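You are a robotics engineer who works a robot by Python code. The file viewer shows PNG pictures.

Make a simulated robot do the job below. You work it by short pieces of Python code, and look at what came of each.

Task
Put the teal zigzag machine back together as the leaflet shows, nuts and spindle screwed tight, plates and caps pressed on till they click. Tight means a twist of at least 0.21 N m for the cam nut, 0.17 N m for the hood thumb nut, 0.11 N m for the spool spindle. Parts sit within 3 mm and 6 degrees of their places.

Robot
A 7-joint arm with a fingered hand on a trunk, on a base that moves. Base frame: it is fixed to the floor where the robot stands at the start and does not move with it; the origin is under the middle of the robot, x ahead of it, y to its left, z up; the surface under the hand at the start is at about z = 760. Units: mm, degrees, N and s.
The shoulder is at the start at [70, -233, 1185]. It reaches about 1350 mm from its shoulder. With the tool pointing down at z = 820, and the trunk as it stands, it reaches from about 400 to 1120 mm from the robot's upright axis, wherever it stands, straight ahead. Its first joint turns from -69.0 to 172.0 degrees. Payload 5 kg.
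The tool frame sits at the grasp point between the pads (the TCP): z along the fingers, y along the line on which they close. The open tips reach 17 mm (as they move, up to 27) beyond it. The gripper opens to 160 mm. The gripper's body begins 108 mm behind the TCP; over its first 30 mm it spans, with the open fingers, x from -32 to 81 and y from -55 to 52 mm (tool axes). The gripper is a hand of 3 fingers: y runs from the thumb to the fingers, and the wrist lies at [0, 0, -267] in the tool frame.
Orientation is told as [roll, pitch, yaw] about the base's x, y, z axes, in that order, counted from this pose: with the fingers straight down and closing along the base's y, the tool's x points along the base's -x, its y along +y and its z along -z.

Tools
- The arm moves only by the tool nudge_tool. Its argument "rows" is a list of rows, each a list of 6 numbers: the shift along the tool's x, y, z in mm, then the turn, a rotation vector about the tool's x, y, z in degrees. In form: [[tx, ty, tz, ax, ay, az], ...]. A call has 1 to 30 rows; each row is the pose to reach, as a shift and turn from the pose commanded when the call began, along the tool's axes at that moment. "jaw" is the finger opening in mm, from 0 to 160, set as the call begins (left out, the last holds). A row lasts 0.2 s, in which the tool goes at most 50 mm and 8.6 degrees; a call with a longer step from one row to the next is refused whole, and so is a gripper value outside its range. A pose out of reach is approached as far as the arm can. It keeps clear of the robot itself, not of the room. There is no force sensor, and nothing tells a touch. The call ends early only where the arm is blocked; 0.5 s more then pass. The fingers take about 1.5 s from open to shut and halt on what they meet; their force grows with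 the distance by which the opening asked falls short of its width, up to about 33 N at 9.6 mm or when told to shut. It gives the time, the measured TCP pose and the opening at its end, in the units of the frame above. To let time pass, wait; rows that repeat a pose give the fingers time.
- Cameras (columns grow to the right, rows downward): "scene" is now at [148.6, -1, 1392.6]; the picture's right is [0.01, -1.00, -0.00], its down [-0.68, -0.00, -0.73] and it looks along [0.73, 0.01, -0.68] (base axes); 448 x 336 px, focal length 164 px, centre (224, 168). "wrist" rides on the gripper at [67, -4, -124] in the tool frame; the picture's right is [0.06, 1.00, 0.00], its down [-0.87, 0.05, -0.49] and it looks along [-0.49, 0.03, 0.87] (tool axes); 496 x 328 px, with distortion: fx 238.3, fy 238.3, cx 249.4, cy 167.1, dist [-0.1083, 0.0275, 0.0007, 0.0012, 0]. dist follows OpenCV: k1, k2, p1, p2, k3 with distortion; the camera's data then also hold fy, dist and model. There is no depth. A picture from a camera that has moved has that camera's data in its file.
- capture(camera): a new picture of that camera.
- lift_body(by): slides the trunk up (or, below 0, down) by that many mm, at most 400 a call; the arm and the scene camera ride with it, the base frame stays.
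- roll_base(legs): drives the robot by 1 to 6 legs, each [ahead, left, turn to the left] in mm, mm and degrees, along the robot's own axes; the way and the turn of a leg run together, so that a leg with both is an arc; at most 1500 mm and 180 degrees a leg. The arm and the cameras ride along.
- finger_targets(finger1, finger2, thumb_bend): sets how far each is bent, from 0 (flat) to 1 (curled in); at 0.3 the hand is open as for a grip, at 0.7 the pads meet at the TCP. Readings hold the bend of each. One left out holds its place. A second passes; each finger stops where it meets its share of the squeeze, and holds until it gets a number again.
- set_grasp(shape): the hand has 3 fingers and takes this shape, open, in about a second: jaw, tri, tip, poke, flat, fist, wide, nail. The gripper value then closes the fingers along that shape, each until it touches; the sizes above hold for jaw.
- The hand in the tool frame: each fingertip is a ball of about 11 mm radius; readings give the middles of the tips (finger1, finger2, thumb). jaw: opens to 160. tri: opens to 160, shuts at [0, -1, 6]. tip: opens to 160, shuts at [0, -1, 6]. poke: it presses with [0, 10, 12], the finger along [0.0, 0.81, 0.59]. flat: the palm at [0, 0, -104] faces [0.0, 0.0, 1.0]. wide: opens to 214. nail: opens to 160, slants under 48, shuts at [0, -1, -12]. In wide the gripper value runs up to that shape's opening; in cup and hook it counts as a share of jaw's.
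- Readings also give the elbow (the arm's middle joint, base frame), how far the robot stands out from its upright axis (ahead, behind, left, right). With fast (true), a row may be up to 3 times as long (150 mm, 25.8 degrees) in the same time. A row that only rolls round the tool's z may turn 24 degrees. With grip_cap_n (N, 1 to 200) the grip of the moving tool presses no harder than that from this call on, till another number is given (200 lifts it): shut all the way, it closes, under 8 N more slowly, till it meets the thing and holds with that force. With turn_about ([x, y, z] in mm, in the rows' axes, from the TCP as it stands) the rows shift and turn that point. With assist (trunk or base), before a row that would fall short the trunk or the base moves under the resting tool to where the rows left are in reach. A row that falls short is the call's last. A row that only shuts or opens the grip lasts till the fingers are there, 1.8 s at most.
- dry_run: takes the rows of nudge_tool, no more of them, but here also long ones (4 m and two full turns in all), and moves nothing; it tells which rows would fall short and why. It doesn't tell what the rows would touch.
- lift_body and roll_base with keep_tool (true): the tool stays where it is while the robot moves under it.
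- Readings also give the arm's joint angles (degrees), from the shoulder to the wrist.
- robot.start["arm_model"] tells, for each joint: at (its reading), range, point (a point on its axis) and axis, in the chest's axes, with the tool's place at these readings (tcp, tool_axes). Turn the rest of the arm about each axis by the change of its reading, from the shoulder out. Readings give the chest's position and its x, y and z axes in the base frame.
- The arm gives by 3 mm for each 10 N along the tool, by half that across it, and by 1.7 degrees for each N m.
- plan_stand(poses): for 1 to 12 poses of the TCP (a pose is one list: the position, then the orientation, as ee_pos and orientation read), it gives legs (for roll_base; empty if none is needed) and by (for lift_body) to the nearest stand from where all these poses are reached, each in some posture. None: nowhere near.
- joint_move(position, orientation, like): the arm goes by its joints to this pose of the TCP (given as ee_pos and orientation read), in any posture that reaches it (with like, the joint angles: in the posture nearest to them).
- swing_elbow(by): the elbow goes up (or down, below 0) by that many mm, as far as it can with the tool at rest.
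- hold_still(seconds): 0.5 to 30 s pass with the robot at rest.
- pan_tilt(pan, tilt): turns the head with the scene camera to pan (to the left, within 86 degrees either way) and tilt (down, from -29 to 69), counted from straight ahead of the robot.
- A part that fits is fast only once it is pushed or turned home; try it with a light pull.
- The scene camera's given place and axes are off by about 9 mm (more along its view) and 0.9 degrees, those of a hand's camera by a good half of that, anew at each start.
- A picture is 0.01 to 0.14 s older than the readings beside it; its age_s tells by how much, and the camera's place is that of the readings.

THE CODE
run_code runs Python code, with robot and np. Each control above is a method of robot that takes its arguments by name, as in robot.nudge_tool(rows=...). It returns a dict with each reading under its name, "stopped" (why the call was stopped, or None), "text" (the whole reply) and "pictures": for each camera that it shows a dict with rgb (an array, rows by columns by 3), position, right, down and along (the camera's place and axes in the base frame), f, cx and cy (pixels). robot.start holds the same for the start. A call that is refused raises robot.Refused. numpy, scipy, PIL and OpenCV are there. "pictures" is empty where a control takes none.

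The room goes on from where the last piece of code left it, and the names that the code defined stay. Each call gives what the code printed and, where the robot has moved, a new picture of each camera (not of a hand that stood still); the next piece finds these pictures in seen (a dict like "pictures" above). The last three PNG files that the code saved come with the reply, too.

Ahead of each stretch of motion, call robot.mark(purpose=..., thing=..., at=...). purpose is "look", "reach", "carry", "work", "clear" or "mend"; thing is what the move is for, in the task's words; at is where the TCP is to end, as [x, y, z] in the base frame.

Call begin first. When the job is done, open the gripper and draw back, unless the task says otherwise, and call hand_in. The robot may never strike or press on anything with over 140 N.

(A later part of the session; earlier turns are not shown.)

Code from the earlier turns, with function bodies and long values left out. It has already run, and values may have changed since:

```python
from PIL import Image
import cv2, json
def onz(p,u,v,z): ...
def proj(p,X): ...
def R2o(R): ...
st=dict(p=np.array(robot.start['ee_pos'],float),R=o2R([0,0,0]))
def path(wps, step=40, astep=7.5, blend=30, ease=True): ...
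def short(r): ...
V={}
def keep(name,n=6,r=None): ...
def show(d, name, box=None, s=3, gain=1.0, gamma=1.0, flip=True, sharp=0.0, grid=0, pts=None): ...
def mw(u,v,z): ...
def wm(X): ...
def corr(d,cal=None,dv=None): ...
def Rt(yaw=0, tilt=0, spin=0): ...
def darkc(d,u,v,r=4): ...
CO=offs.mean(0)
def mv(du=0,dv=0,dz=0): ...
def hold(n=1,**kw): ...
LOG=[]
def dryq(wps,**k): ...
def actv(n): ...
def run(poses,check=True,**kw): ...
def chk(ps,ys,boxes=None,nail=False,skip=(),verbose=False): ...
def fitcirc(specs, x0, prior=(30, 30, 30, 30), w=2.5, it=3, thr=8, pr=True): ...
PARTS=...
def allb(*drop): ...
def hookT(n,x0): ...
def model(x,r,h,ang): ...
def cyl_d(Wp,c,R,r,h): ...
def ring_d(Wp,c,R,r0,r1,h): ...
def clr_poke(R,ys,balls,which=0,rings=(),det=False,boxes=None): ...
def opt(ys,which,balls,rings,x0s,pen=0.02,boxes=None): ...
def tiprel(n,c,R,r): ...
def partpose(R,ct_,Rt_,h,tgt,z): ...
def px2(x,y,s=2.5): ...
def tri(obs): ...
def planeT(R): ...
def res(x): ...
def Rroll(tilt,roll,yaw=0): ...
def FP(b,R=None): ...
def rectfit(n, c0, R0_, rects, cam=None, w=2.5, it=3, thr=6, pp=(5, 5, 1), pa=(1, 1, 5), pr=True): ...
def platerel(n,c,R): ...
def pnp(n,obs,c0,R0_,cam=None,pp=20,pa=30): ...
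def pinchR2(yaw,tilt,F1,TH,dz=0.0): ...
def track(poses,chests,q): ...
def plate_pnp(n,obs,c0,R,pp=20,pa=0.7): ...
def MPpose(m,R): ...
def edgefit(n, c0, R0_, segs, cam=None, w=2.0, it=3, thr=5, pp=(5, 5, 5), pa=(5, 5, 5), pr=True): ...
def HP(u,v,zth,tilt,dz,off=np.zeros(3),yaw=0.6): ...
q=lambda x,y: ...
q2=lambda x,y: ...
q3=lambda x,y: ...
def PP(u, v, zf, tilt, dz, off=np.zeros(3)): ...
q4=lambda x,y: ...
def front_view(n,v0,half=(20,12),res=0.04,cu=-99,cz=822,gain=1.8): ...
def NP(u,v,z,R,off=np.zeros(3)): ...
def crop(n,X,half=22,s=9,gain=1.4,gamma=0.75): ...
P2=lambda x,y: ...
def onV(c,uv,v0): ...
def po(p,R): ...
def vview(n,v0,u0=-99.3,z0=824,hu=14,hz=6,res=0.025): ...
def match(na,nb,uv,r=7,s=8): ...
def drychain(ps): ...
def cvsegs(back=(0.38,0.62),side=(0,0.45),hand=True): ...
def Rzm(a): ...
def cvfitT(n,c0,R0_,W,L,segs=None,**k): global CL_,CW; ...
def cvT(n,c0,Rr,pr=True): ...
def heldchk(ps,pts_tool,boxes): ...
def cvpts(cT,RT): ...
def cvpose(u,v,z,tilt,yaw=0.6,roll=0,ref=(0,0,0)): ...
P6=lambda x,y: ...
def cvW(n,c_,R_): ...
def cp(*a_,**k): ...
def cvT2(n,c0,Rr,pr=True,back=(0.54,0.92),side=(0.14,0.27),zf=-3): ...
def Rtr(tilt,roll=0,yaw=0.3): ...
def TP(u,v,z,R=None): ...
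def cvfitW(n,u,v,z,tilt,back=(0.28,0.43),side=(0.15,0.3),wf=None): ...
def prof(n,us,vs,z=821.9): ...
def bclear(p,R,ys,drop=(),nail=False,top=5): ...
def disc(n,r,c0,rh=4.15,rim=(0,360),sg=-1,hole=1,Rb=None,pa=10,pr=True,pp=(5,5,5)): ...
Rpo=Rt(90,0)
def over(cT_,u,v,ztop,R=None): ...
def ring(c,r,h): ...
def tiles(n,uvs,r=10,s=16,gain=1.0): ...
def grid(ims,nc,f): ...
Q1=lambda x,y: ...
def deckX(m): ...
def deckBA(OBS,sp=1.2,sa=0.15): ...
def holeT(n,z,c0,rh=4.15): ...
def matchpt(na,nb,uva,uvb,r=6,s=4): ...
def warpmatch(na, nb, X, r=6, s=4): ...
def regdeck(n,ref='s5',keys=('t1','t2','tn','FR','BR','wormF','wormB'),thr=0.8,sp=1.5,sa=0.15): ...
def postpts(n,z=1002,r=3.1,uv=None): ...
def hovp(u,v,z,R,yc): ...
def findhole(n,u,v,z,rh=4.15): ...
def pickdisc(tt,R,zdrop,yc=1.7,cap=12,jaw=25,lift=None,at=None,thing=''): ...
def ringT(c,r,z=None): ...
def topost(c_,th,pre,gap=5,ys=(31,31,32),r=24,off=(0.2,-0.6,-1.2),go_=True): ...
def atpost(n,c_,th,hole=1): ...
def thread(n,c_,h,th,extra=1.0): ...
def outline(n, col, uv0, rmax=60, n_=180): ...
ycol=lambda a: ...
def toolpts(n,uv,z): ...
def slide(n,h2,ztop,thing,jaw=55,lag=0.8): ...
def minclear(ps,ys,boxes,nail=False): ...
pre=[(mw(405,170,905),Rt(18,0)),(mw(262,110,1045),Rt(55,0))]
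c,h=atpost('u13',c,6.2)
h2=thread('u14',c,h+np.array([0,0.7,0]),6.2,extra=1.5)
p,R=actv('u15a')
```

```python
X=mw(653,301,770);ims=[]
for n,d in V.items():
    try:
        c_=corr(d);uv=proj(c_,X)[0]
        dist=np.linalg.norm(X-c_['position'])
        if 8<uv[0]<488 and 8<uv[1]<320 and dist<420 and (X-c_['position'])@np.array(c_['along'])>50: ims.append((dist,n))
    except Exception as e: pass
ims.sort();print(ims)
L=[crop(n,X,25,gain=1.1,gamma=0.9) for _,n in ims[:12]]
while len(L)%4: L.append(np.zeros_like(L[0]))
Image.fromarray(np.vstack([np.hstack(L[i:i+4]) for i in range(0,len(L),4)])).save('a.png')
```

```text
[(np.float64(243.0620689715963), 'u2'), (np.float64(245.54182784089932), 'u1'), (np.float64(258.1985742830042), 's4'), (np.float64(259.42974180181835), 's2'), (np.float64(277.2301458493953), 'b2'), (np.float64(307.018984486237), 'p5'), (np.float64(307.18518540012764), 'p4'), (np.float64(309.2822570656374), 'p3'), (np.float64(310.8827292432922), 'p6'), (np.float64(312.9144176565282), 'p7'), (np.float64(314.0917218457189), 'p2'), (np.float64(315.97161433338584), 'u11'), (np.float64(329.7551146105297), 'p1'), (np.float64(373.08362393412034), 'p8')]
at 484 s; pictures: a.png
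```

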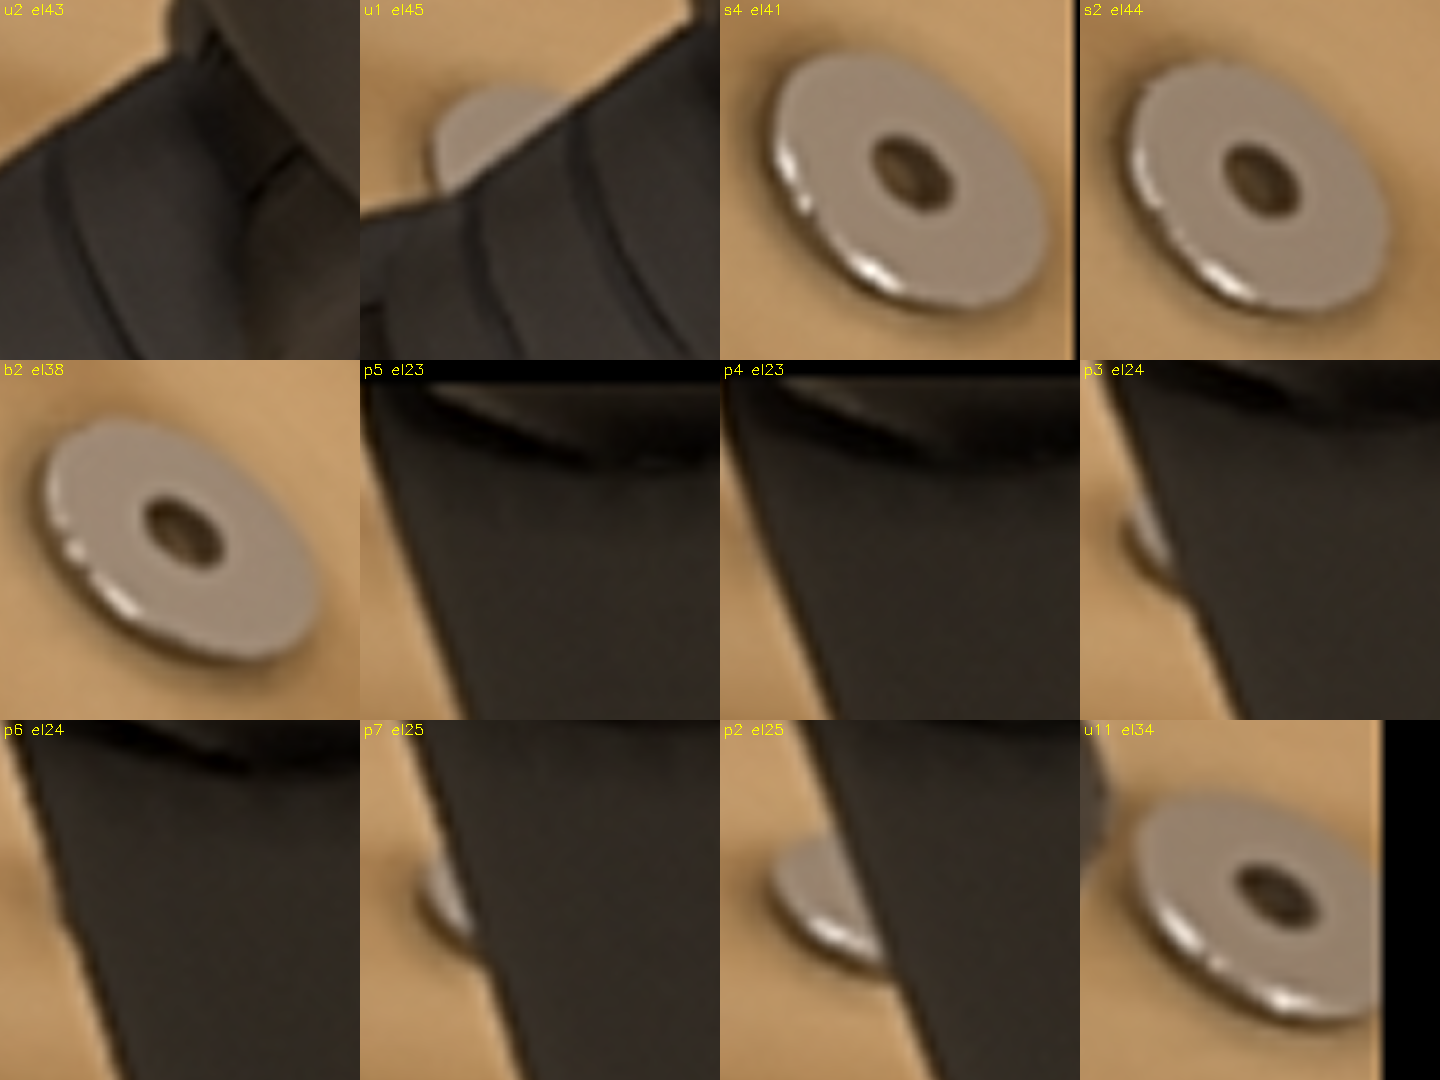

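```python
ob={}
for n in ('s4','s2','b2','u11','u12','r1','r2'):
    try:
        uv=proj(corr(V[n]),mw(653,301,770))[0]
        if 4<uv[0]<492 and 4<uv[1]<324:
            uv=darkc(V[n],*uv,r=4);uv=darkc(V[n],*uv,r=4);ob[n]=uv;print(n,uv,wm(onz(corr(V[n]),*uv,770)).round(1),wm(corr(V[n])['position']).round(0))
    except Exception as e: print(n,e)
for n in ('s4','s2','b2'):
    x=fitcirc({n:(0,360,0)},[653,301,770,4.15],prior=(5,5,0.01,0.5))
    x=fitcirc({n:(-30,120,0)},[x[0],x[1],770,13.5],prior=(0.01,0.01,0.01,3))
```

```text
s4 (np.float64(20.25795287126626), np.float64(124.62942700251298)) [653.9 302.7 770. ] [545. 140. 941.]
s2 (np.float64(37.303402015314425), np.float64(120.66779388854455)) [653.3 301.  770. ] [551. 144. 949.]
b2 (np.float64(23.42215837563869), np.float64(144.54916565957765)) [652.4 302.2 770. ] [680.  84. 941.]
u11 (np.float64(10.441751787258275), np.float64(192.0331493500891)) [655.1 301.8 770. ] [449. 134. 945.]
r1 (np.float64(125.99547711820354), np.float64(201.23271780075842)) [648.7 296.5 770. ] [ 217.   33. 1160.]
r2 (np.float64(149.77470101581946), np.float64(307.7261193423962)) [665.6 307.5 770. ] [254. 243. 920.]
circle [653.95 302.63 770.     4.21] D=8.4 n [72] rms px 0.09
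circle [653.94 302.63 770.    13.89] D=27.8 n [29] rms px 0.41
circle [653.18 301.01 770.     4.18] D=8.4 n [72] rms px 0.09
circle [653.18 301.01 770.    13.87] D=27.7 n [30] rms px 0.42
circle [652.49 302.15 770.     4.17] D=8.3 n [72] rms px 0.05
circle [652.49 302.15 770.    13.97] D=27.9 n [30] rms px 0.24
at 484 s; pictures: none, as the robot has not moved
```

```python
last=None
for p_,R_,r_ in LOG:
    if r_.get('shape')=='nail':
        k=r_['gripper_width']
        if last is None or abs(k-last)>2: print(r_['time_s'],wm(p_).round(1),round(r_['ee_pos'][2],1),r_['orientation'],k,r_['fingertips'],r_['bend'])
        last=k
for n,d in V.items():
    if 'tips' in d and d['tips'][0][2]<-5: print(n,d['tips'].tolist(),end=' | ')
```

```text
], [-15.2, 22.1, -12.4], [0.0, -25.6, -13.8]] [0.69, 0.7, 0.54]
252.2 [356.  116.5 793.6] 794.1 [0.1, -4.0, -5.5] 23.4 [[15.4, 22.8, -12.1], [-14.8, 21.0, -10.7], [0.5, -23.7, -13.9]] [0.69, 0.7, 0.54]
260.2 [-97.6 -52.6 820. ] 821.0 [0.2, -14.1, 14.1] 38.8 [[15.0, 31.7, -11.4], [-14.7, 31.4, -10.9], [-0.2, -31.9, -14.3]] [0.64, 0.64, 0.5]
265.7 [613.  107.8 822.7] 822.1 [0.0, -4.0, 84.1] 29.8 [[15.4, 25.8, -10.2], [-15.1, 25.2, -11.6], [0.0, -26.6, -13.1]] [0.67, 0.68, 0.53]
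267.7 [613.9 109.3 770.7] 771.5 [0.0, -4.0, 84.1] 23.5 [[15.3, 23.7, -11.1], [-14.6, 21.6, -11.6], [-0.3, -23.3, -13.1]] [0.69, 0.7, 0.55]
269.8 [612.6 108.5 766.2] 765.7 [0.0, -4.0, 84.1] 11.7 [[15.1, 16.0, -13.1], [-15.1, 13.9, -11.8], [-0.4, -18.0, -14.4]] [0.73, 0.73, 0.57]
280.1 [-96.5 -53.  817.7] 818.7 [0.1, -12.7, 14.2] 20.8 [[13.3, 22.8, -12.6], [-15.3, 21.2, -10.7], [0.0, -23.8, -13.4]] [0.7, 0.7, 0.55]
289.0 [523.6 114.3 818.5] 818.3 [0.0, -1.1, 14.0] 62.5 [[14.2, 42.0, 0.1], [-14.9, 41.7, -1.3], [0.1, -43.8, -2.2]] [0.56, 0.56, 0.44]
291.4 [521.7 115.5 772.2] 774.6 [-0.3, -1.2, 14.1] 56.8 [[15.2, 37.6, -5.5], [-15.4, 38.3, -4.8], [0.0, -40.5, -6.1]] [0.58, 0.58, 0.42]
292.8 [521.7 115.5 769.2] 770.7 [-0.2, -1.1, 14.0] 50.8 [[15.0, 35.2, -10.2], [-14.8, 35.0, -9.9], [-0.1, -39.2, -9.8]] [0.61, 0.61, 0.42]
305.7 [ -18.3 -101.8  829.3] 829.8 [-0.3, -2.3, 14.5] 56.7 [[14.7, 39.1, -2.4], [-14.3, 38.9, -2.4], [0.2, -39.7, -5.4]] [0.57, 0.58, 0.46]
307.0 [ -18.3 -129.8  861.3] 862.0 [0.2, -13.7, 14.2] 58.9 [[14.7, 39.1, -2.4], [-15.2, 39.3, -3.4], [0.5, -41.9, -4.5]] [0.57, 0.57, 0.42]
357.1 [321. 281. 805.] 806.7 [-0.2, -6.9, -47.8] 26.8 [[14.9, 24.2, -10.7], [-15.2, 22.3, -12.3], [-0.1, -26.3, -13.3]] [0.69, 0.69, 0.54]
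360.5 [317.1 280.  771.3] 772.2 [-0.2, -6.9, -47.8] 7.8 [[15.1, 13.3, -11.7], [-14.8, 13.2, -12.3], [-0.6, -17.9, -12.8]] [0.73, 0.73, 0.58]
372.9 [-100.2  -39.9  829.8] 830.7 [-3.3, -20.6, 15.6] 21.0 [[14.5, 21.0, -12.0], [-14.7, 21.3, -12.0], [-0.6, -22.1, -14.6]] [0.7, 0.7, 0.56]
383.1 [-99.6 -36.8 829.2] 829.9 [1.1, -21.9, 14.2] 4.8 [[15.6, 14.0, -12.2], [-14.2, 8.5, -12.9], [-0.3, -14.5, -13.1]] [0.73, 0.76, 0.6]
389.6 [-99.6 -61.4 828. ] 828.2 [1.1, -21.9, 14.1] 22.8 [[14.9, 24.5, -11.7], [-15.1, 19.9, -12.3], [-0.1, -21.7, -12.9]] [0.68, 0.71, 0.56]
394.9 [-99.4 -54.2 826.4] 825.7 [4.1, -15.0, 13.5] 6.3 [[14.7, 15.3, -12.0], [-14.8, 9.1, -13.5], [-0.3, -15.1, -15.1]] [0.73, 0.75, 0.59]
395.8 [-99.3 -54.7 829.4] 828.4 [4.1, -15.0, 13.5] 2.5 [[15.4, 14.2, -11.6], [-15.3, 5.6, -14.2], [0.0, -15.5, -11.3]] [0.73, 0.76, 0.6]
397.6 [-99.2 -55.  831.6] 831.4 [4.1, -15.0, 13.5] 18.7 [[15.4, 20.3, -11.9], [-15.3, 20.0, -12.3], [-0.4, -21.8, -13.2]] [0.71, 0.71, 0.56]
b2 [[15.4, 25.8, -10.2], [-15.1, 25.2, -11.6], [0.0, -26.6, -13.1]] | b3 [[15.3, 23.7, -11.1], [-14.6, 21.6, -11.6], [-0.3, -23.3, -13.1]] | b4 [[15.1, 16.0, -13.1], [-15.1, 13.9, -11.8], [-0.4, -18.0, -14.4]] | b5 [[15.7, 14.9, -12.8], [-15.4, 13.7, -11.9], [0.6, -16.6, -13.8]] | b6 [[14.5, 14.7, -13.3], [-14.9, 13.6, -10.9], [0.0, -16.8, -13.0]] | b7 [[14.5, 14.7, -13.3], [-15.4, 13.4, -11.9], [0.0, -16.8, -13.0]] | b8 [[13.3, 22.8, -12.6], [-15.3, 21.2, -10.7], [0.0, -23.8, -13.4]] | b9 [[13.3, 22.8, -12.6], [-15.3, 21.2, -10.7], [0.0, -23.8, -13.4]] | b10 [[13.3, 22.8, -12.6], [-15.3, 21.2, -10.7], [0.0, -23.8, -13.4]] | b11 [[13.3, 22.8, -12.6], [-15.3, 21.2, -10.7], [0.0, -23.8, -13.4]] | c1 [[14.9, 34.1, -12.4], [-15.0, 33.8, -12.0], [-0.1, -35.2, -13.6]] | c2 [[14.6, 33.1, -10.7], [-15.0, 32.2, -11.0],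 [0.4, -34.0, -13.2]] | c3 [[15.0, 22.8, -13.4], [-15.2, 22.1, -12.4], [0.0, -25.6, -13.8]] | c4 [[15.4, 22.8, -12.1], [-14.8, 21.0, -10.7], [0.5, -23.7, -13.9]] | c5 [[15.0, 23.0, -12.9], [-14.8, 20.8, -12.2], [-0.2, -25.5, -13.7]] | c6 [[15.0, 23.0, -12.9], [-14.8, 20.8, -12.2], [-0.2, -25.5, -13.7]] | e4 [[14.9, -5.5, -7.2], [-14.9, 89.4, 6.1], [-0.4, -16.5, 4.5]] | n1 [[14.7, 26.0, -11.2], [-15.0, 25.7, -12.4], [0.5, -27.6, -13.0]] | n2 [[14.7, 26.0, -11.2], [-15.0, 25.7, -12.4], [0.5, -27.6, -13.0]] | n3 [[14.7, 26.0, -11.2], [-15.0, 25.7, -12.4], [0.5, -27.6, -13.0]] | n4 [[14.2, 18.8, -12.1], [-14.8, 19.3, -13.0], [-0.5, -22.8, -13.3]] | n5 [[15.4, 16.7, -11.9], [-15.0, 15.0, -11.9], [0.1, -22.2, -13.6]] | n6 [[15.5, 17.0, -10.8], [-14.8, 12.7, -12.0], [0.2, -21.4, -12.6]] | n7 [[15.5, 17.0, -10.8], [-14.8, 12.7, -12.0], [0.2, -21.4, -12.6]] | n8 [[15.3, 16.6, -11.9], [-15.3, 14.0, -11.6], [0.2, -21.4, -12.6]] | n9 [[14.9, 25.4, -12.5], [-15.3, 24.9, -11.8], [-0.7, -27.0, -13.7]] | h2 [[14.3, 35.3, -8.9], [-15.2, 36.1, -8.9], [0.1, -40.8, -4.4]] | h3 [[14.9, 34.6, -10.9], [-14.7, 35.0, -10.8], [0.1, -35.9, -12.5]] | h4 [[14.4, 26.6, -10.4], [-15.1, 25.9, -10.8], [0.4, -28.6, -12.7]] | h5 [[14.3, 26.2, -12.1], [-15.1, 27.0, -12.1], [-0.1, -27.8, -14.3]] | h6 [[15.6, 33.1, -12.8], [-15.3, 33.1, -12.2], [0.6, -36.0, -11.9]] | h7 [[14.5, 25.8, -13.1], [-15.2, 26.4, -11.6], [0.2, -32.3, -12.4]] | h8 [[14.7, 26.3, -11.7], [-14.3, 23.9, -12.0], [-0.7, -28.9, -12.8]] | h9 [[14.7, 26.3, -11.7], [-14.3, 23.9, -12.0], [-0.7, -28.9, -12.8]] | h10 [[14.7, 26.3, -11.7], [-15.3, 23.9, -11.2], [-0.7, -28.9, -12.8]] | h11 [[14.8, 25.9, -13.3], [-15.3, 23.9, -11.2], [0.2, -30.0, -11.8]] | h12 [[14.9, 31.4, -12.0], [-15.1, 32.9, -11.6], [0.2, -32.9, -12.7]] | c7 [[15.0, 31.7, -11.4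], [-14.7, 31.4, -10.9], [-0.2, -31.9, -14.3]] | p3 [[15.2, 37.6, -5.5], [-15.4, 38.3, -4.8], [0.0, -40.5, -6.1]] | p4 [[15.0, 35.2, -10.2], [-14.8, 35.0, -9.9], [-0.1, -39.2, -9.8]] | p5 [[14.7, 35.4, -11.4], [-14.5, 33.5, -11.7], [0.5, -39.3, -11.3]] | p6 [[14.7, 34.2, -11.9], [-14.9, 33.9, -10.5], [0.1, -36.0, -10.3]] | p7 [[14.7, 34.2, -11.9], [-14.9, 33.9, -10.5], [0.7, -36.2, -11.2]] | p8 [[14.4, 34.9, -12.7], [-14.9, 33.9, -10.5], [0.6, -36.6, -10.6]] | p9 [[14.4, 34.9, -12.7], [-14.9, 33.9, -10.5], [0.6, -36.6, -10.6]] | p10 [[14.4, 34.9, -12.7], [-14.9, 33.9, -10.5], [0.6, -36.6, -10.6]] | r2 [[14.9, 24.2, -10.7], [-15.2, 22.3, -12.3], [-0.1, -26.3, -13.3]] | r3 [[14.9, 24.2, -10.7], [-15.2, 22.3, -12.3], [0.4, -25.3, -12.6]] | r4 [[15.3, 24.6, -12.3], [-15.2, 22.3, -12.3], [0.4, -25.3, -12.6]] | r5 [[15.1, 13.3, -11.7], [-14.8, 13.2, -12.3], [-0.6, -17.9, -12.8]] | r6 [[15.1, 13.3, -11.7], [-15.1, 12.2, -10.9], [-0.1, -17.3, -12.4]] | r7 [[15.1, 13.3, -11.7], [-15.1, 12.2, -10.9], [-0.1, -17.3, -12.4]] | r8 [[14.7, 12.3, -11.9], [-15.1, 12.7, -12.4], [-0.1, -17.3, -12.4]] | r9 [[14.7, 12.3, -11.9], [-15.1, 12.7, -12.4], [-0.1, -17.3, -12.4]] | r10 [[14.7, 12.3, -11.9], [-15.1, 12.7, -12.4], [-0.1, -17.3, -12.4]] | r11 [[14.5, 21.0, -12.0], [-14.7, 21.3, -12.0], [-0.6, -22.1, -14.6]] | r12 [[14.5, 21.0, -12.0], [-14.7, 21.3, -12.0], [0.0, -21.1, -14.4]] | r13 [[14.5, 21.0, -12.0], [-14.7, 21.3, -12.0], [0.0, -21.1, -14.4]] | r14 [[14.5, 21.0, -12.0], [-14.7, 21.3, -12.0], [0.4, -19.9, -14.4]] | r15 [[14.5, 21.0, -12.0], [-14.7, 21.3, -12.0], [-0.4, -23.0, -13.0]] | r16 [[14.5, 21.0, -12.0], [-14.7, 21.3, -12.0], [-0.4, -23.5, -12.8]] | r17 [[14.5, 21.0, -12.0], [-14.7, 21.3, -12.0], [-0.4, -23.5, -12.8]] | r18 [[14.5, 21.0, -12.0], [-14.7, 21.3, -12.0], [0.3, -21.7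, -13.1]] | r19 [[15.6, 14.0, -12.2], [-14.7, 6.6, -14.0], [-0.3, -14.5, -13.1]] | r20 [[15.6, 14.0, -12.2], [-14.7, 6.6, -14.0], [-0.3, -14.5, -13.1]] | r21 [[15.6, 14.0, -12.2], [-14.7, 6.6, -14.0], [-0.3, -14.5, -13.1]] | r22 [[15.2, 14.9, -11.9], [-14.7, 6.6, -14.0], [-0.2, -13.0, -12.8]] | r23 [[14.8, 14.0, -11.3], [-14.0, 5.9, -13.5], [-0.6, -14.6, -13.3]] | r24 [[14.9, 24.5, -11.7], [-15.1, 19.9, -12.3], [-0.1, -21.7, -12.9]] | r25 [[14.9, 21.4, -12.5], [-15.1, 19.9, -12.3], [-0.1, -21.7, -12.9]] | r26 [[15.9, 21.3, -15.1], [-14.6, 16.2, -13.4], [-0.2, -17.3, -16.2]] | r27 [[14.9, 21.6, -15.3], [-14.6, 16.2, -13.4], [-0.2, -17.3, -16.2]] | r28 [[14.7, 15.3, -12.0], [-14.8, 9.1, -13.5], [-0.3, -15.1, -15.1]] | r29 [[15.4, 14.2, -11.6], [-15.3, 5.6, -14.2], [0.0, -15.5, -11.3]] | r30 [[15.4, 13.5, -10.7], [-15.3, 5.6, -14.2], [-0.2, -15.0, -13.1]] |
at 484 s; pictures: none, as the robot has not moved
```

```python
L=[]
for n in ('h6','h7','h8','c2','c3','c4'):
    show(V[n],'t.png',(185,85,325,205),3.6,gain=1.6,gamma=0.8,sharp=0.5);im=np.array(Image.open('t.png'));cv2.putText(im,n,(4,16),0,0.6,(255,255,0),1);L.append(im)
Image.fromarray(np.vstack([np.hstack(L[:3]),np.hstack(L[3:])])).save('a.png')
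for n in ('h5','h6','h7','h8','c2','c3','c4','n3','n4','n5'):
    print(n,wm(V[n]['cmd'][0]).round(1),V[n]['meas'][0][2].round(1),R2o(V[n]['meas'][1]))
```

```text
h5 [282.8 116.3 769.1] 771.7 [ -0.5 -12.9  14.3]
h6 [282.2 118.2 770.9] 771.3 [ -0.  -12.1  52.1]
h7 [280.9 118.8 767.3] 768.7 [  0.1 -12.   52. ]
h8 [281.9 121.8 792.3] 791.8 [  0.  -12.3  52.1]
c2 [355.9 117.2 771.6] 771.5 [ 0.1 -3.8 -5.5]
c3 [356.  116.5 765.6] 768.3 [ 0.2 -3.7 -5.6]
c4 [356.  116.5 793.6] 794.1 [ 0.1 -4.  -5.5]
n3 [149.6 342.8 757.7] 757.8 [ 0.  -0.3 12.7]
n4 [149.6 342.8 757.7] 758.8 [ 0.  -0.3 12.7]
n5 [149.6 342.8 769.7] 769.6 [ 0.  -0.3 12.7]
at 484 s; pictures: t.png, a.png
```

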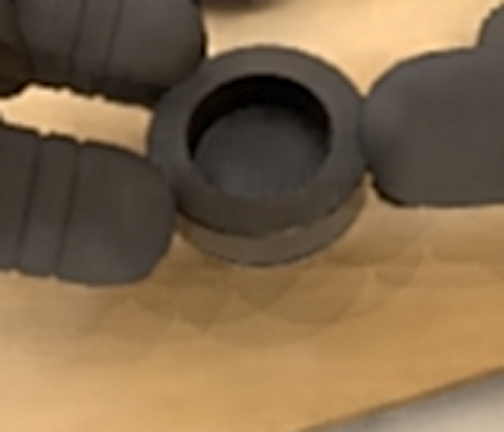

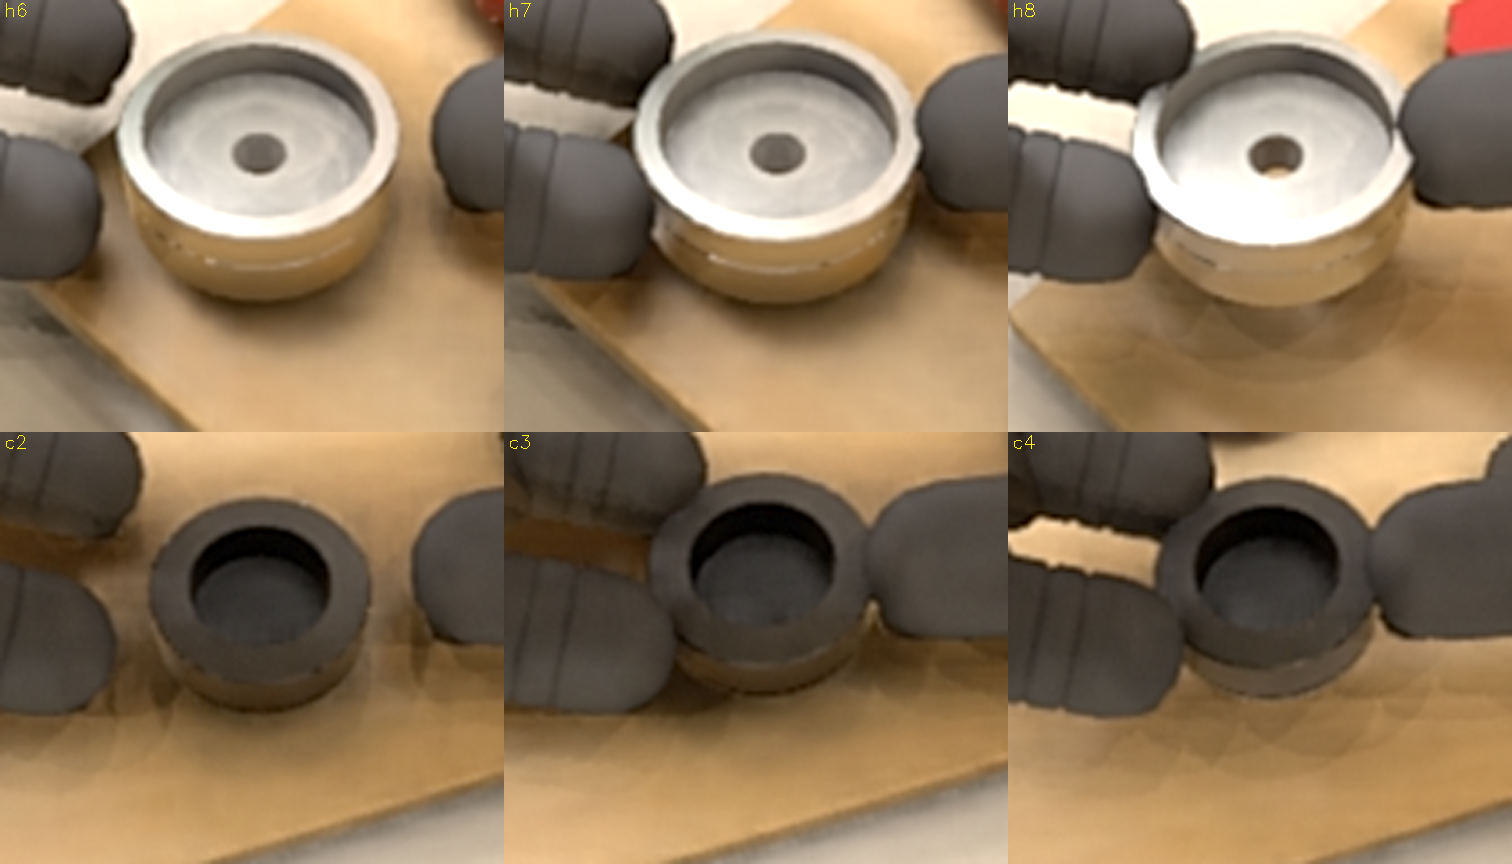

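```python
PARTS['stack']=((-22,-22,956),(26,26,988))
for yaw in (90,70,50):
    R=Rt(yaw,0);p=hovp(653.2,301.8,768,R,1.5);print(yaw,bclear(p,R,(30,30,32),nail=True),dryq([(p,R)]))
Rw=Rt(75,0);hv=hovp(653.2,301.8,768,Rw,1.5)+[0,0,32]
wps=[(st['p']+mv(0,0,52),Rpo),(mw(100,45,1062),Rpo),(mw(330,150,1030),Rt(85,0)),(hv+mv(-22,-10,85),Rt(76,0)),(hv,Rw)]
ps=path(wps,step=45,astep=7.5,blend=45);chk(ps,(30,30,32),allb(),nail=True);chk(ps[:5],(91,91,92),allb());print(dryq(wps))
```

```text
90 [(54.2, 'hood', 'f22'), (56.4, 'ped3', 'f21'), (58.1, 'spool', 'th2'), (87.3, 'brass', 'f22'), (91.5, 'spindle', 'f12')] ok
70 [(29.1, 'hood', 'f22'), (49.3, 'ped3', 'f21'), (60.0, 'spool', 'f20'), (84.5, 'brass', 'f22'), (85.7, 'handle', 'f22')] ok
50 [(9.6, 'hood', 'f22'), (49.0, 'spool', 'f20'), (50.5, 'ped3', 'f11'), (62.7, 'handle', 'f22'), (84.0, 'brass', 'f12')] ok
21 rows [(24.8, 'post', 'th0', 0), (29.6, 'stack', 'th0', 0), (32.6, 'stud1', 'f20', 0), (33.3, 'stud2', 'f10', 2), (34.3, 'board', 'th0', 20), (34.8, 'pin', 'th0', 0), (40.2, 'hood', 'f21', 19)]
5 rows [(46.1, 'stud2', 'f20', 3), (58.7, 'stack', 'f10', 0), (60.2, 'arm', 'f10', 0), (61.6, 'sp', 'f10', 4), (63.8, 'pin', 'th0', 0), (68.4, 'shelf', 'th1', 3), (72.4, 'post', 'f20', 2)]
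ok
at 484 s; pictures: scene, wrist
```

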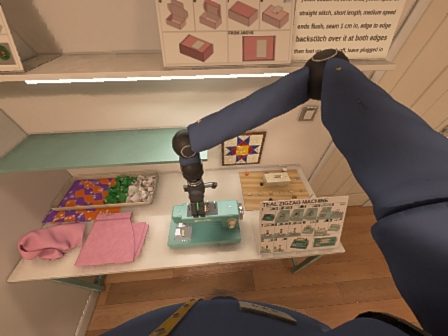

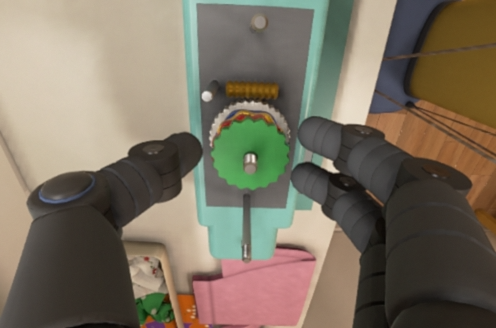

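```python
Rw=Rpo;hv=hovp(653.2,301.8,768,Rw,1.5)+[0,0,32]
wps=[(st['p']+mv(0,0,52),Rpo),(mw(100,45,1062),Rpo),(mw(330,150,1030),Rpo),(hv+mv(-22,-10,85),Rw),(hv,Rw)]
ps=path(wps,step=45,astep=7.5,blend=45);assert minclear(ps,(30,30,32),allb(),True)>14
robot.mark(purpose='reach',thing='washer',at=list(hv-[0,0,32]))
r=robot.set_grasp(shape='nail');print(short(r))
run(ps,jaw=39,grip_cap_n=5);print(st['r']['fingertips'],st['r']['elbow'])
keep('w1');xh,tt=findhole('w1',653.2,301.8,770.2);print(xh)
show(V['w1'],'a.png',None,2.5)
```

```text
t=485.1 pos=[516.6, 306.1, 992.0] ori=[0.2, 0.1, 104.0] w=152.7 stop=None
t=490.2 pos=[964.8, -248.9, 801.1] ori=[0.0, -0.1, 104.1] w=39.5 stop=None err [-2.88  0.82  1.1 ] [ 0.1   0.02 -0.2 ]
[[15.5, 29.7, -11.3], [-14.5, 30.4, -11.7], [-0.9, -32.5, -12.4]] [616.1, -356.7, 1405.7]
circle [653.38 299.56 770.2    4.09] D=8.2 n [72] rms px 0.12
in tool [ 0.14  2.61 30.06]
[653.38 299.56 770.2    4.09]
at 490 s; pictures: scene, wrist, a.png
```

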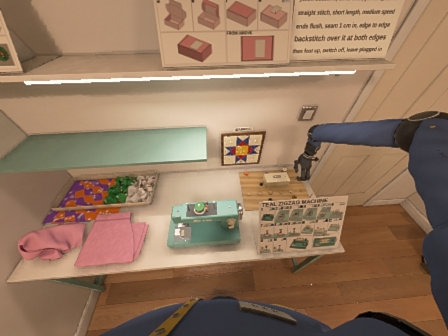

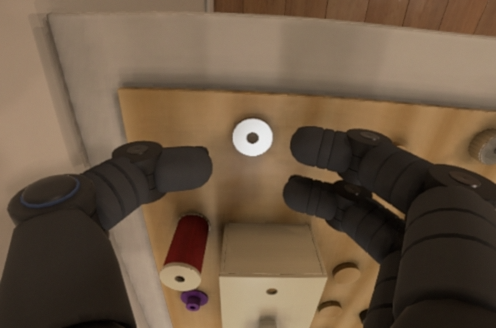

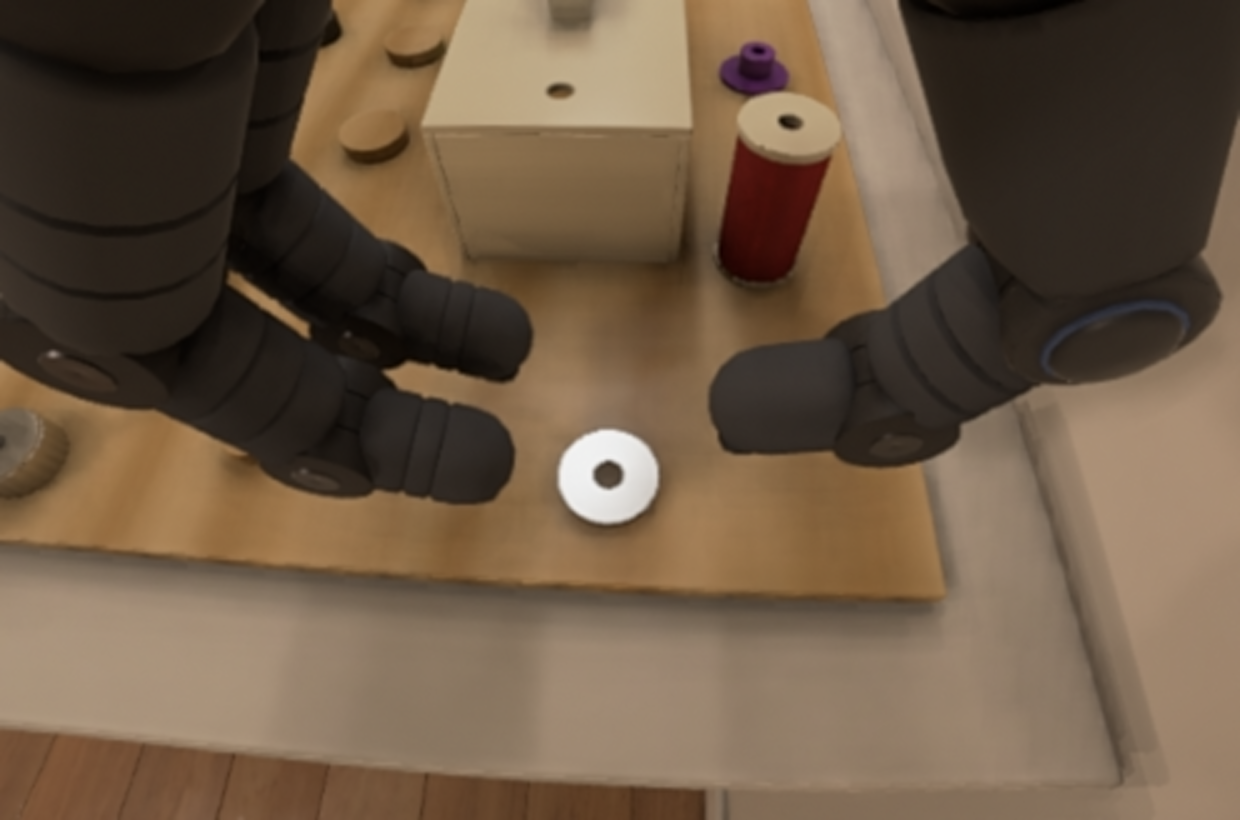

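```python
tg=st['p']+Rw@np.array([tt[0],tt[1]-0.9,0]);tg[2]=766.6
p0=st['p'].copy()
run([(np.r_[tg[:2],z],Rw) for z in (792,780,771.5,766.6)]);print(st['r']['fingertips'])
keep('w2');V['w2']['dv']=np.zeros(6);p,R=actv('w2');c=holeT('w2',-2.2,(0,1));print(c,wm(p))
show(V['w2'],'a.png',(185,85,325,205),7,gain=1.3,gamma=0.8,sharp=0.5,pts=proj(corr(V['w2']),p+np.r_[ring(c,4.15,0),ring(c,14,0)]@R.T))
```

```text
t=491.4 pos=[965.1, -250.8, 768.1] ori=[0.1, -0.1, 104.1] w=39.5 stop=None err [-0.96 -0.53  1.5 ] [ 0.07  0.12 -0.2 ]
[[14.4, 29.9, -12.5], [-14.5, 30.4, -11.7], [-0.9, -32.5, -12.4]]
[-2.29  2.05 -2.2 ] [654.62 300.59 766.56]
at 491 s; pictures: scene, wrist, a.png
```

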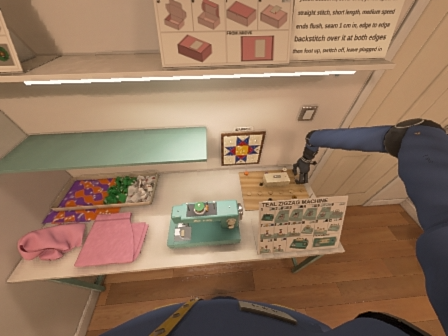

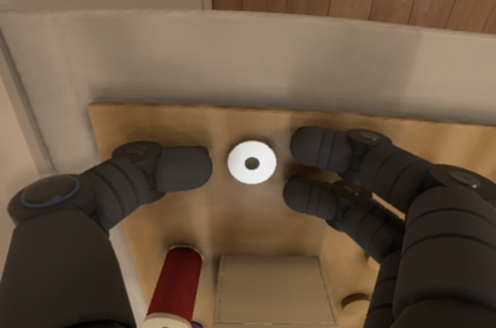

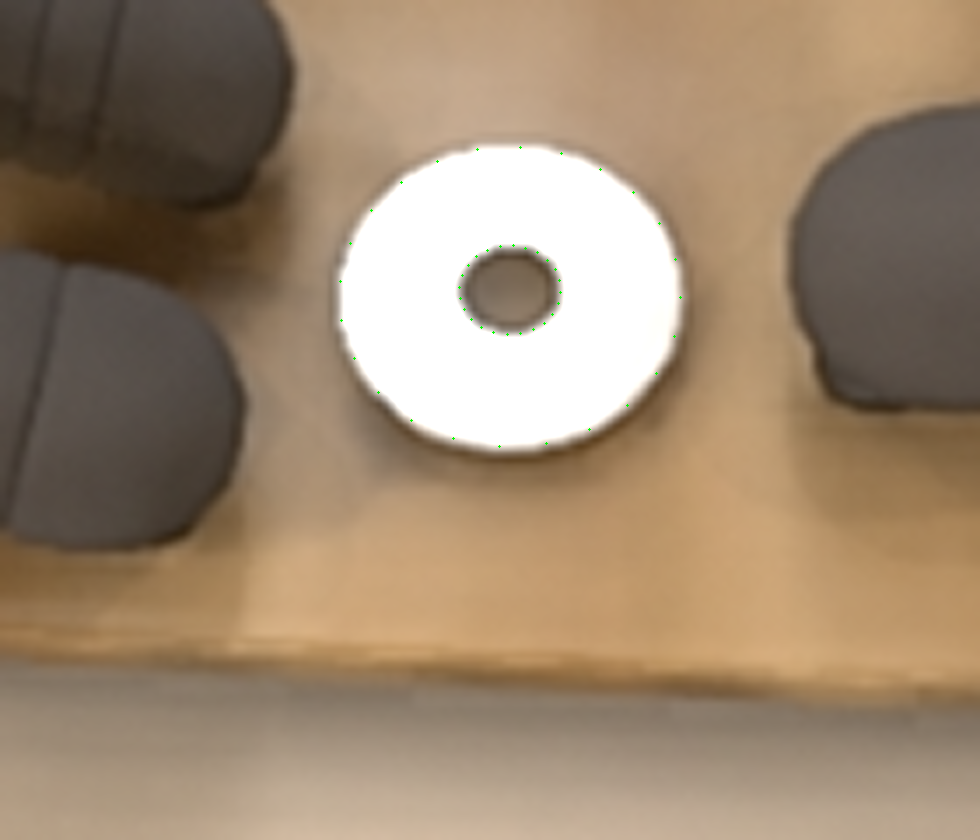

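```python
for n,z in (('w1',770.2),('w2',V['w2']['position'][2]-124+2.2)):
    p,R=actv(n);g=wm(p+R@(np.array(tt) if n=='w1' else c))
    a1=fitcirc({n:(0,360,0)},[g[0],g[1],g[2],4.1],prior=(3,3,0.001,1))
    b1=fitcirc({n:(90,270,0)},[a1[0],a1[1],g[2],14],prior=(0.001,0.001,0.001,3))
    s=18.12/(a1[3]+b1[3]);cam=wm(V[n]['position']);dz=(cam[2]-g[2])*s
    print(n,'sum',a1[3]+b1[3],'tool z of top',dz-124,'world',cam[2]-dz,'meas based',V[n]['meas'][0][2]-(dz-124))
print(CO)
show(V['w2'],'a.png',(150,110,250,210),9,gain=2.2,gamma=0.9,sharp=0.8);show(V['w2'],'b.png',(260,110,360,230),8,gain=2.2,gamma=0.9,sharp=0.8)
```

```text
circle [653.38 299.56 770.2    4.09] D=8.2 n [72] rms px 0.12
circle [653.38 299.56 770.2   13.83] D=27.7 n [36] rms px 0.13
w1 sum 17.91535381981336 tool z of top 31.759135972121612 world 768.4408640278784 meas based 769.3408640278784
circle [652.33 298.55 768.76   4.16] D=8.3 n [72] rms px 0.10
circle [652.33 298.55 768.76  13.98] D=28.0 n [36] rms px 0.12
w2 sum 18.13883525187645 tool z of top -2.2914165685680246 world 768.891416568568 meas based 770.391416568568
[  66.15   -4.41 -124.01]
at 491 s; pictures: a.png, b.png
```

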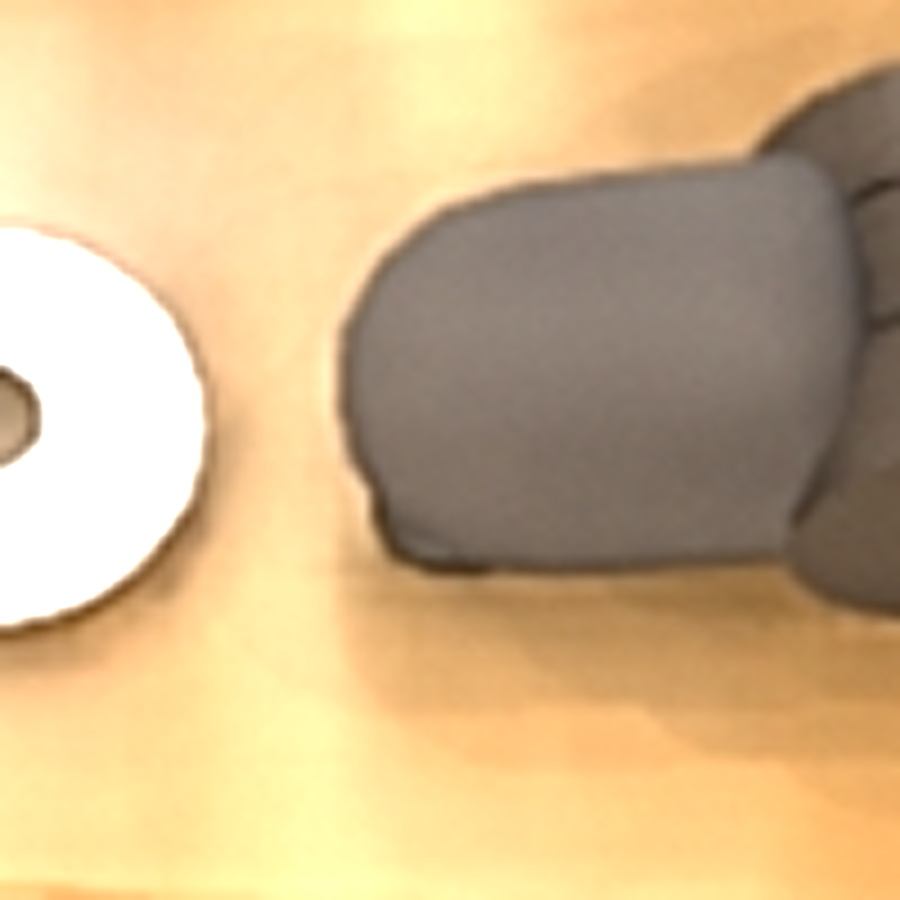

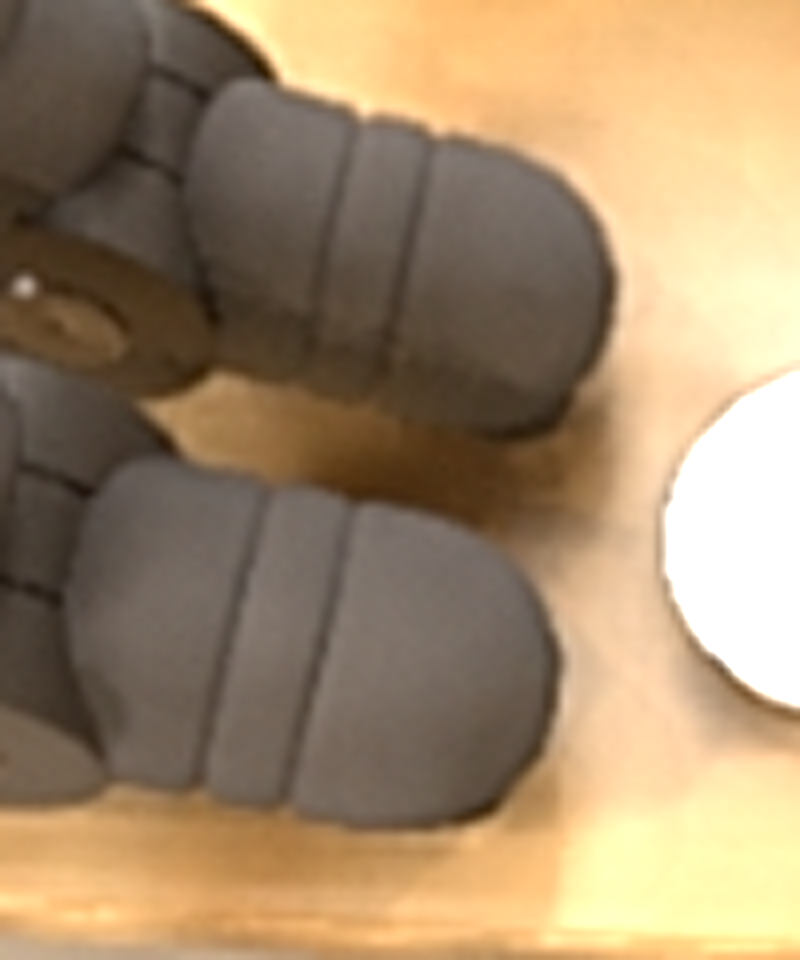

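```python
tg=st['p']+Rw@np.array([-2.2,1.0,0]);tg[2]=764.4
run([(tg,Rw)]);print(st['r']['fingertips'])
hold(1,jaw=0,grip_cap_n=5);print(st['r']['fingertips'])
keep('w3');V['w3']['dv']=np.zeros(6);p,R=actv('w3')
show(V['w3'],'a.png',(195,100,315,210),8,gain=1.5,gamma=0.8,sharp=0.5)
```

```text
t=492.0 pos=[963.3, -249.9, 765.8] ori=[0.0, 0.0, 104.1] w=39.2 stop=None err [-1.25 -1.51  1.4 ] [ 0.   0.  -0.2]
[[14.9, 29.1, -12.0], [-14.5, 30.4, -11.7], [-0.9, -32.5, -12.4]]
t=492.7 pos=[963.0, -248.9, 768.0] ori=[0.0, -0.1, 104.1] w=28.2 stop=None err [-1.55 -0.51  3.6 ] [ 0.1   0.02 -0.2 ]
[[14.5, 22.7, -11.4], [-15.1, 22.7, -11.9], [0.5, -27.2, -12.8]]
at 493 s; pictures: scene, wrist, a.png
```

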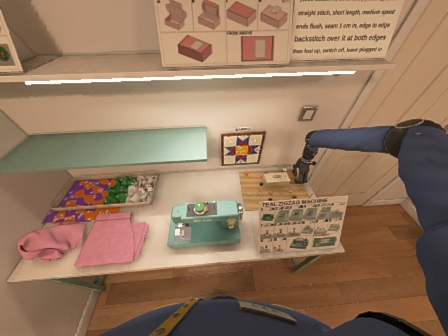

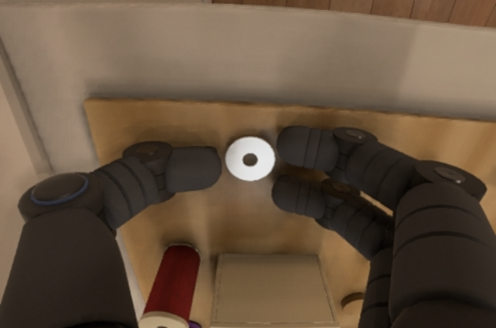

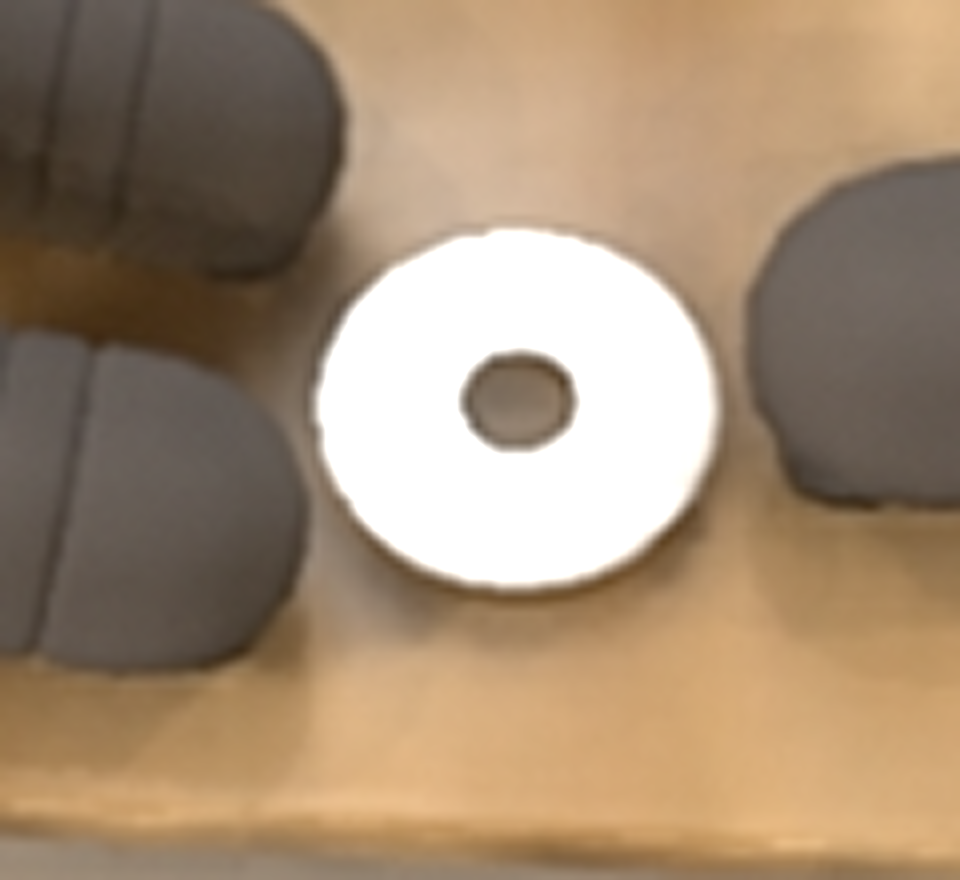

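```python
tg=st['p']+[0,0,2.1]
run([(tg,Rw)]*3);print(st['r']['fingertips'])
keep('w4');V['w4']['dv']=np.zeros(6);p,R=actv('w4');print(wm(p))
show(V['w4'],'a.png',(195,100,315,210),8,gain=1.5,gamma=0.8,sharp=0.5)
```

```text
t=493.9 pos=[963.0, -249.4, 768.4] ori=[0.0, -0.1, 104.1] w=12.1 stop=None err [-1.55 -1.01  1.9 ] [ 0.1   0.02 -0.2 ]
[[14.6, 17.2, -11.0], [-15.5, 10.7, -11.8], [0.0, -21.7, -13.5]]
[651.57 299.38 767.33]
at 494 s; pictures: scene, wrist, a.png
```

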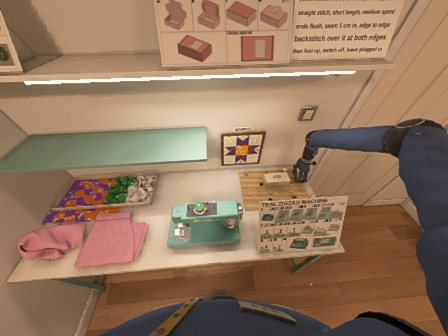

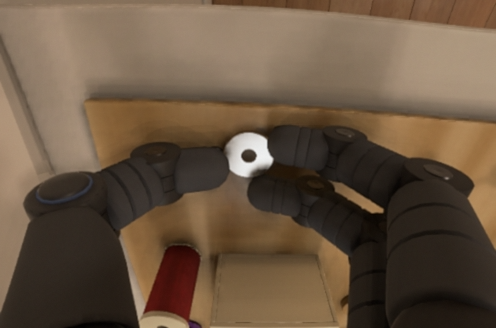

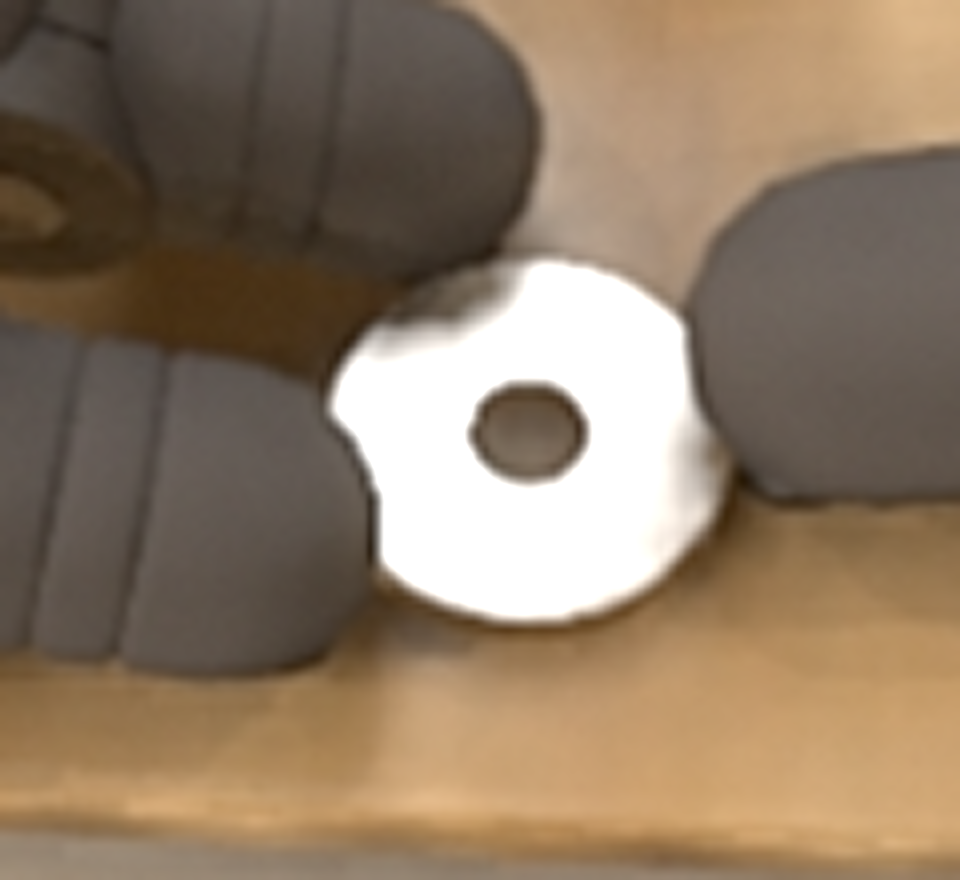

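```python
robot.mark(purpose='carry',thing='washer',at=list(mw(2,2,992)))
p0=st['p'].copy()
run([(p0+[0,0,z],Rw) for z in (5,12,20)]);print(st['r']['fingertips'])
keep('w5');V['w5']['dv']=np.zeros(6);p,R=actv('w5')
show(V['w5'],'a.png',(195,100,315,210),8,gain=1.3,gamma=0.8,sharp=0.5)
```

```text
t=495.6 pos=[963.2, -250.0, 787.7] ori=[0.0, -0.1, 104.1] w=11.1 stop=None err [-1.35 -1.61  1.2 ] [ 0.1   0.02 -0.2 ]
[[15.1, 18.4, -10.7], [-15.5, 10.7, -11.8], [0.0, -21.7, -13.5]]
at 496 s; pictures: scene, wrist, a.png
```

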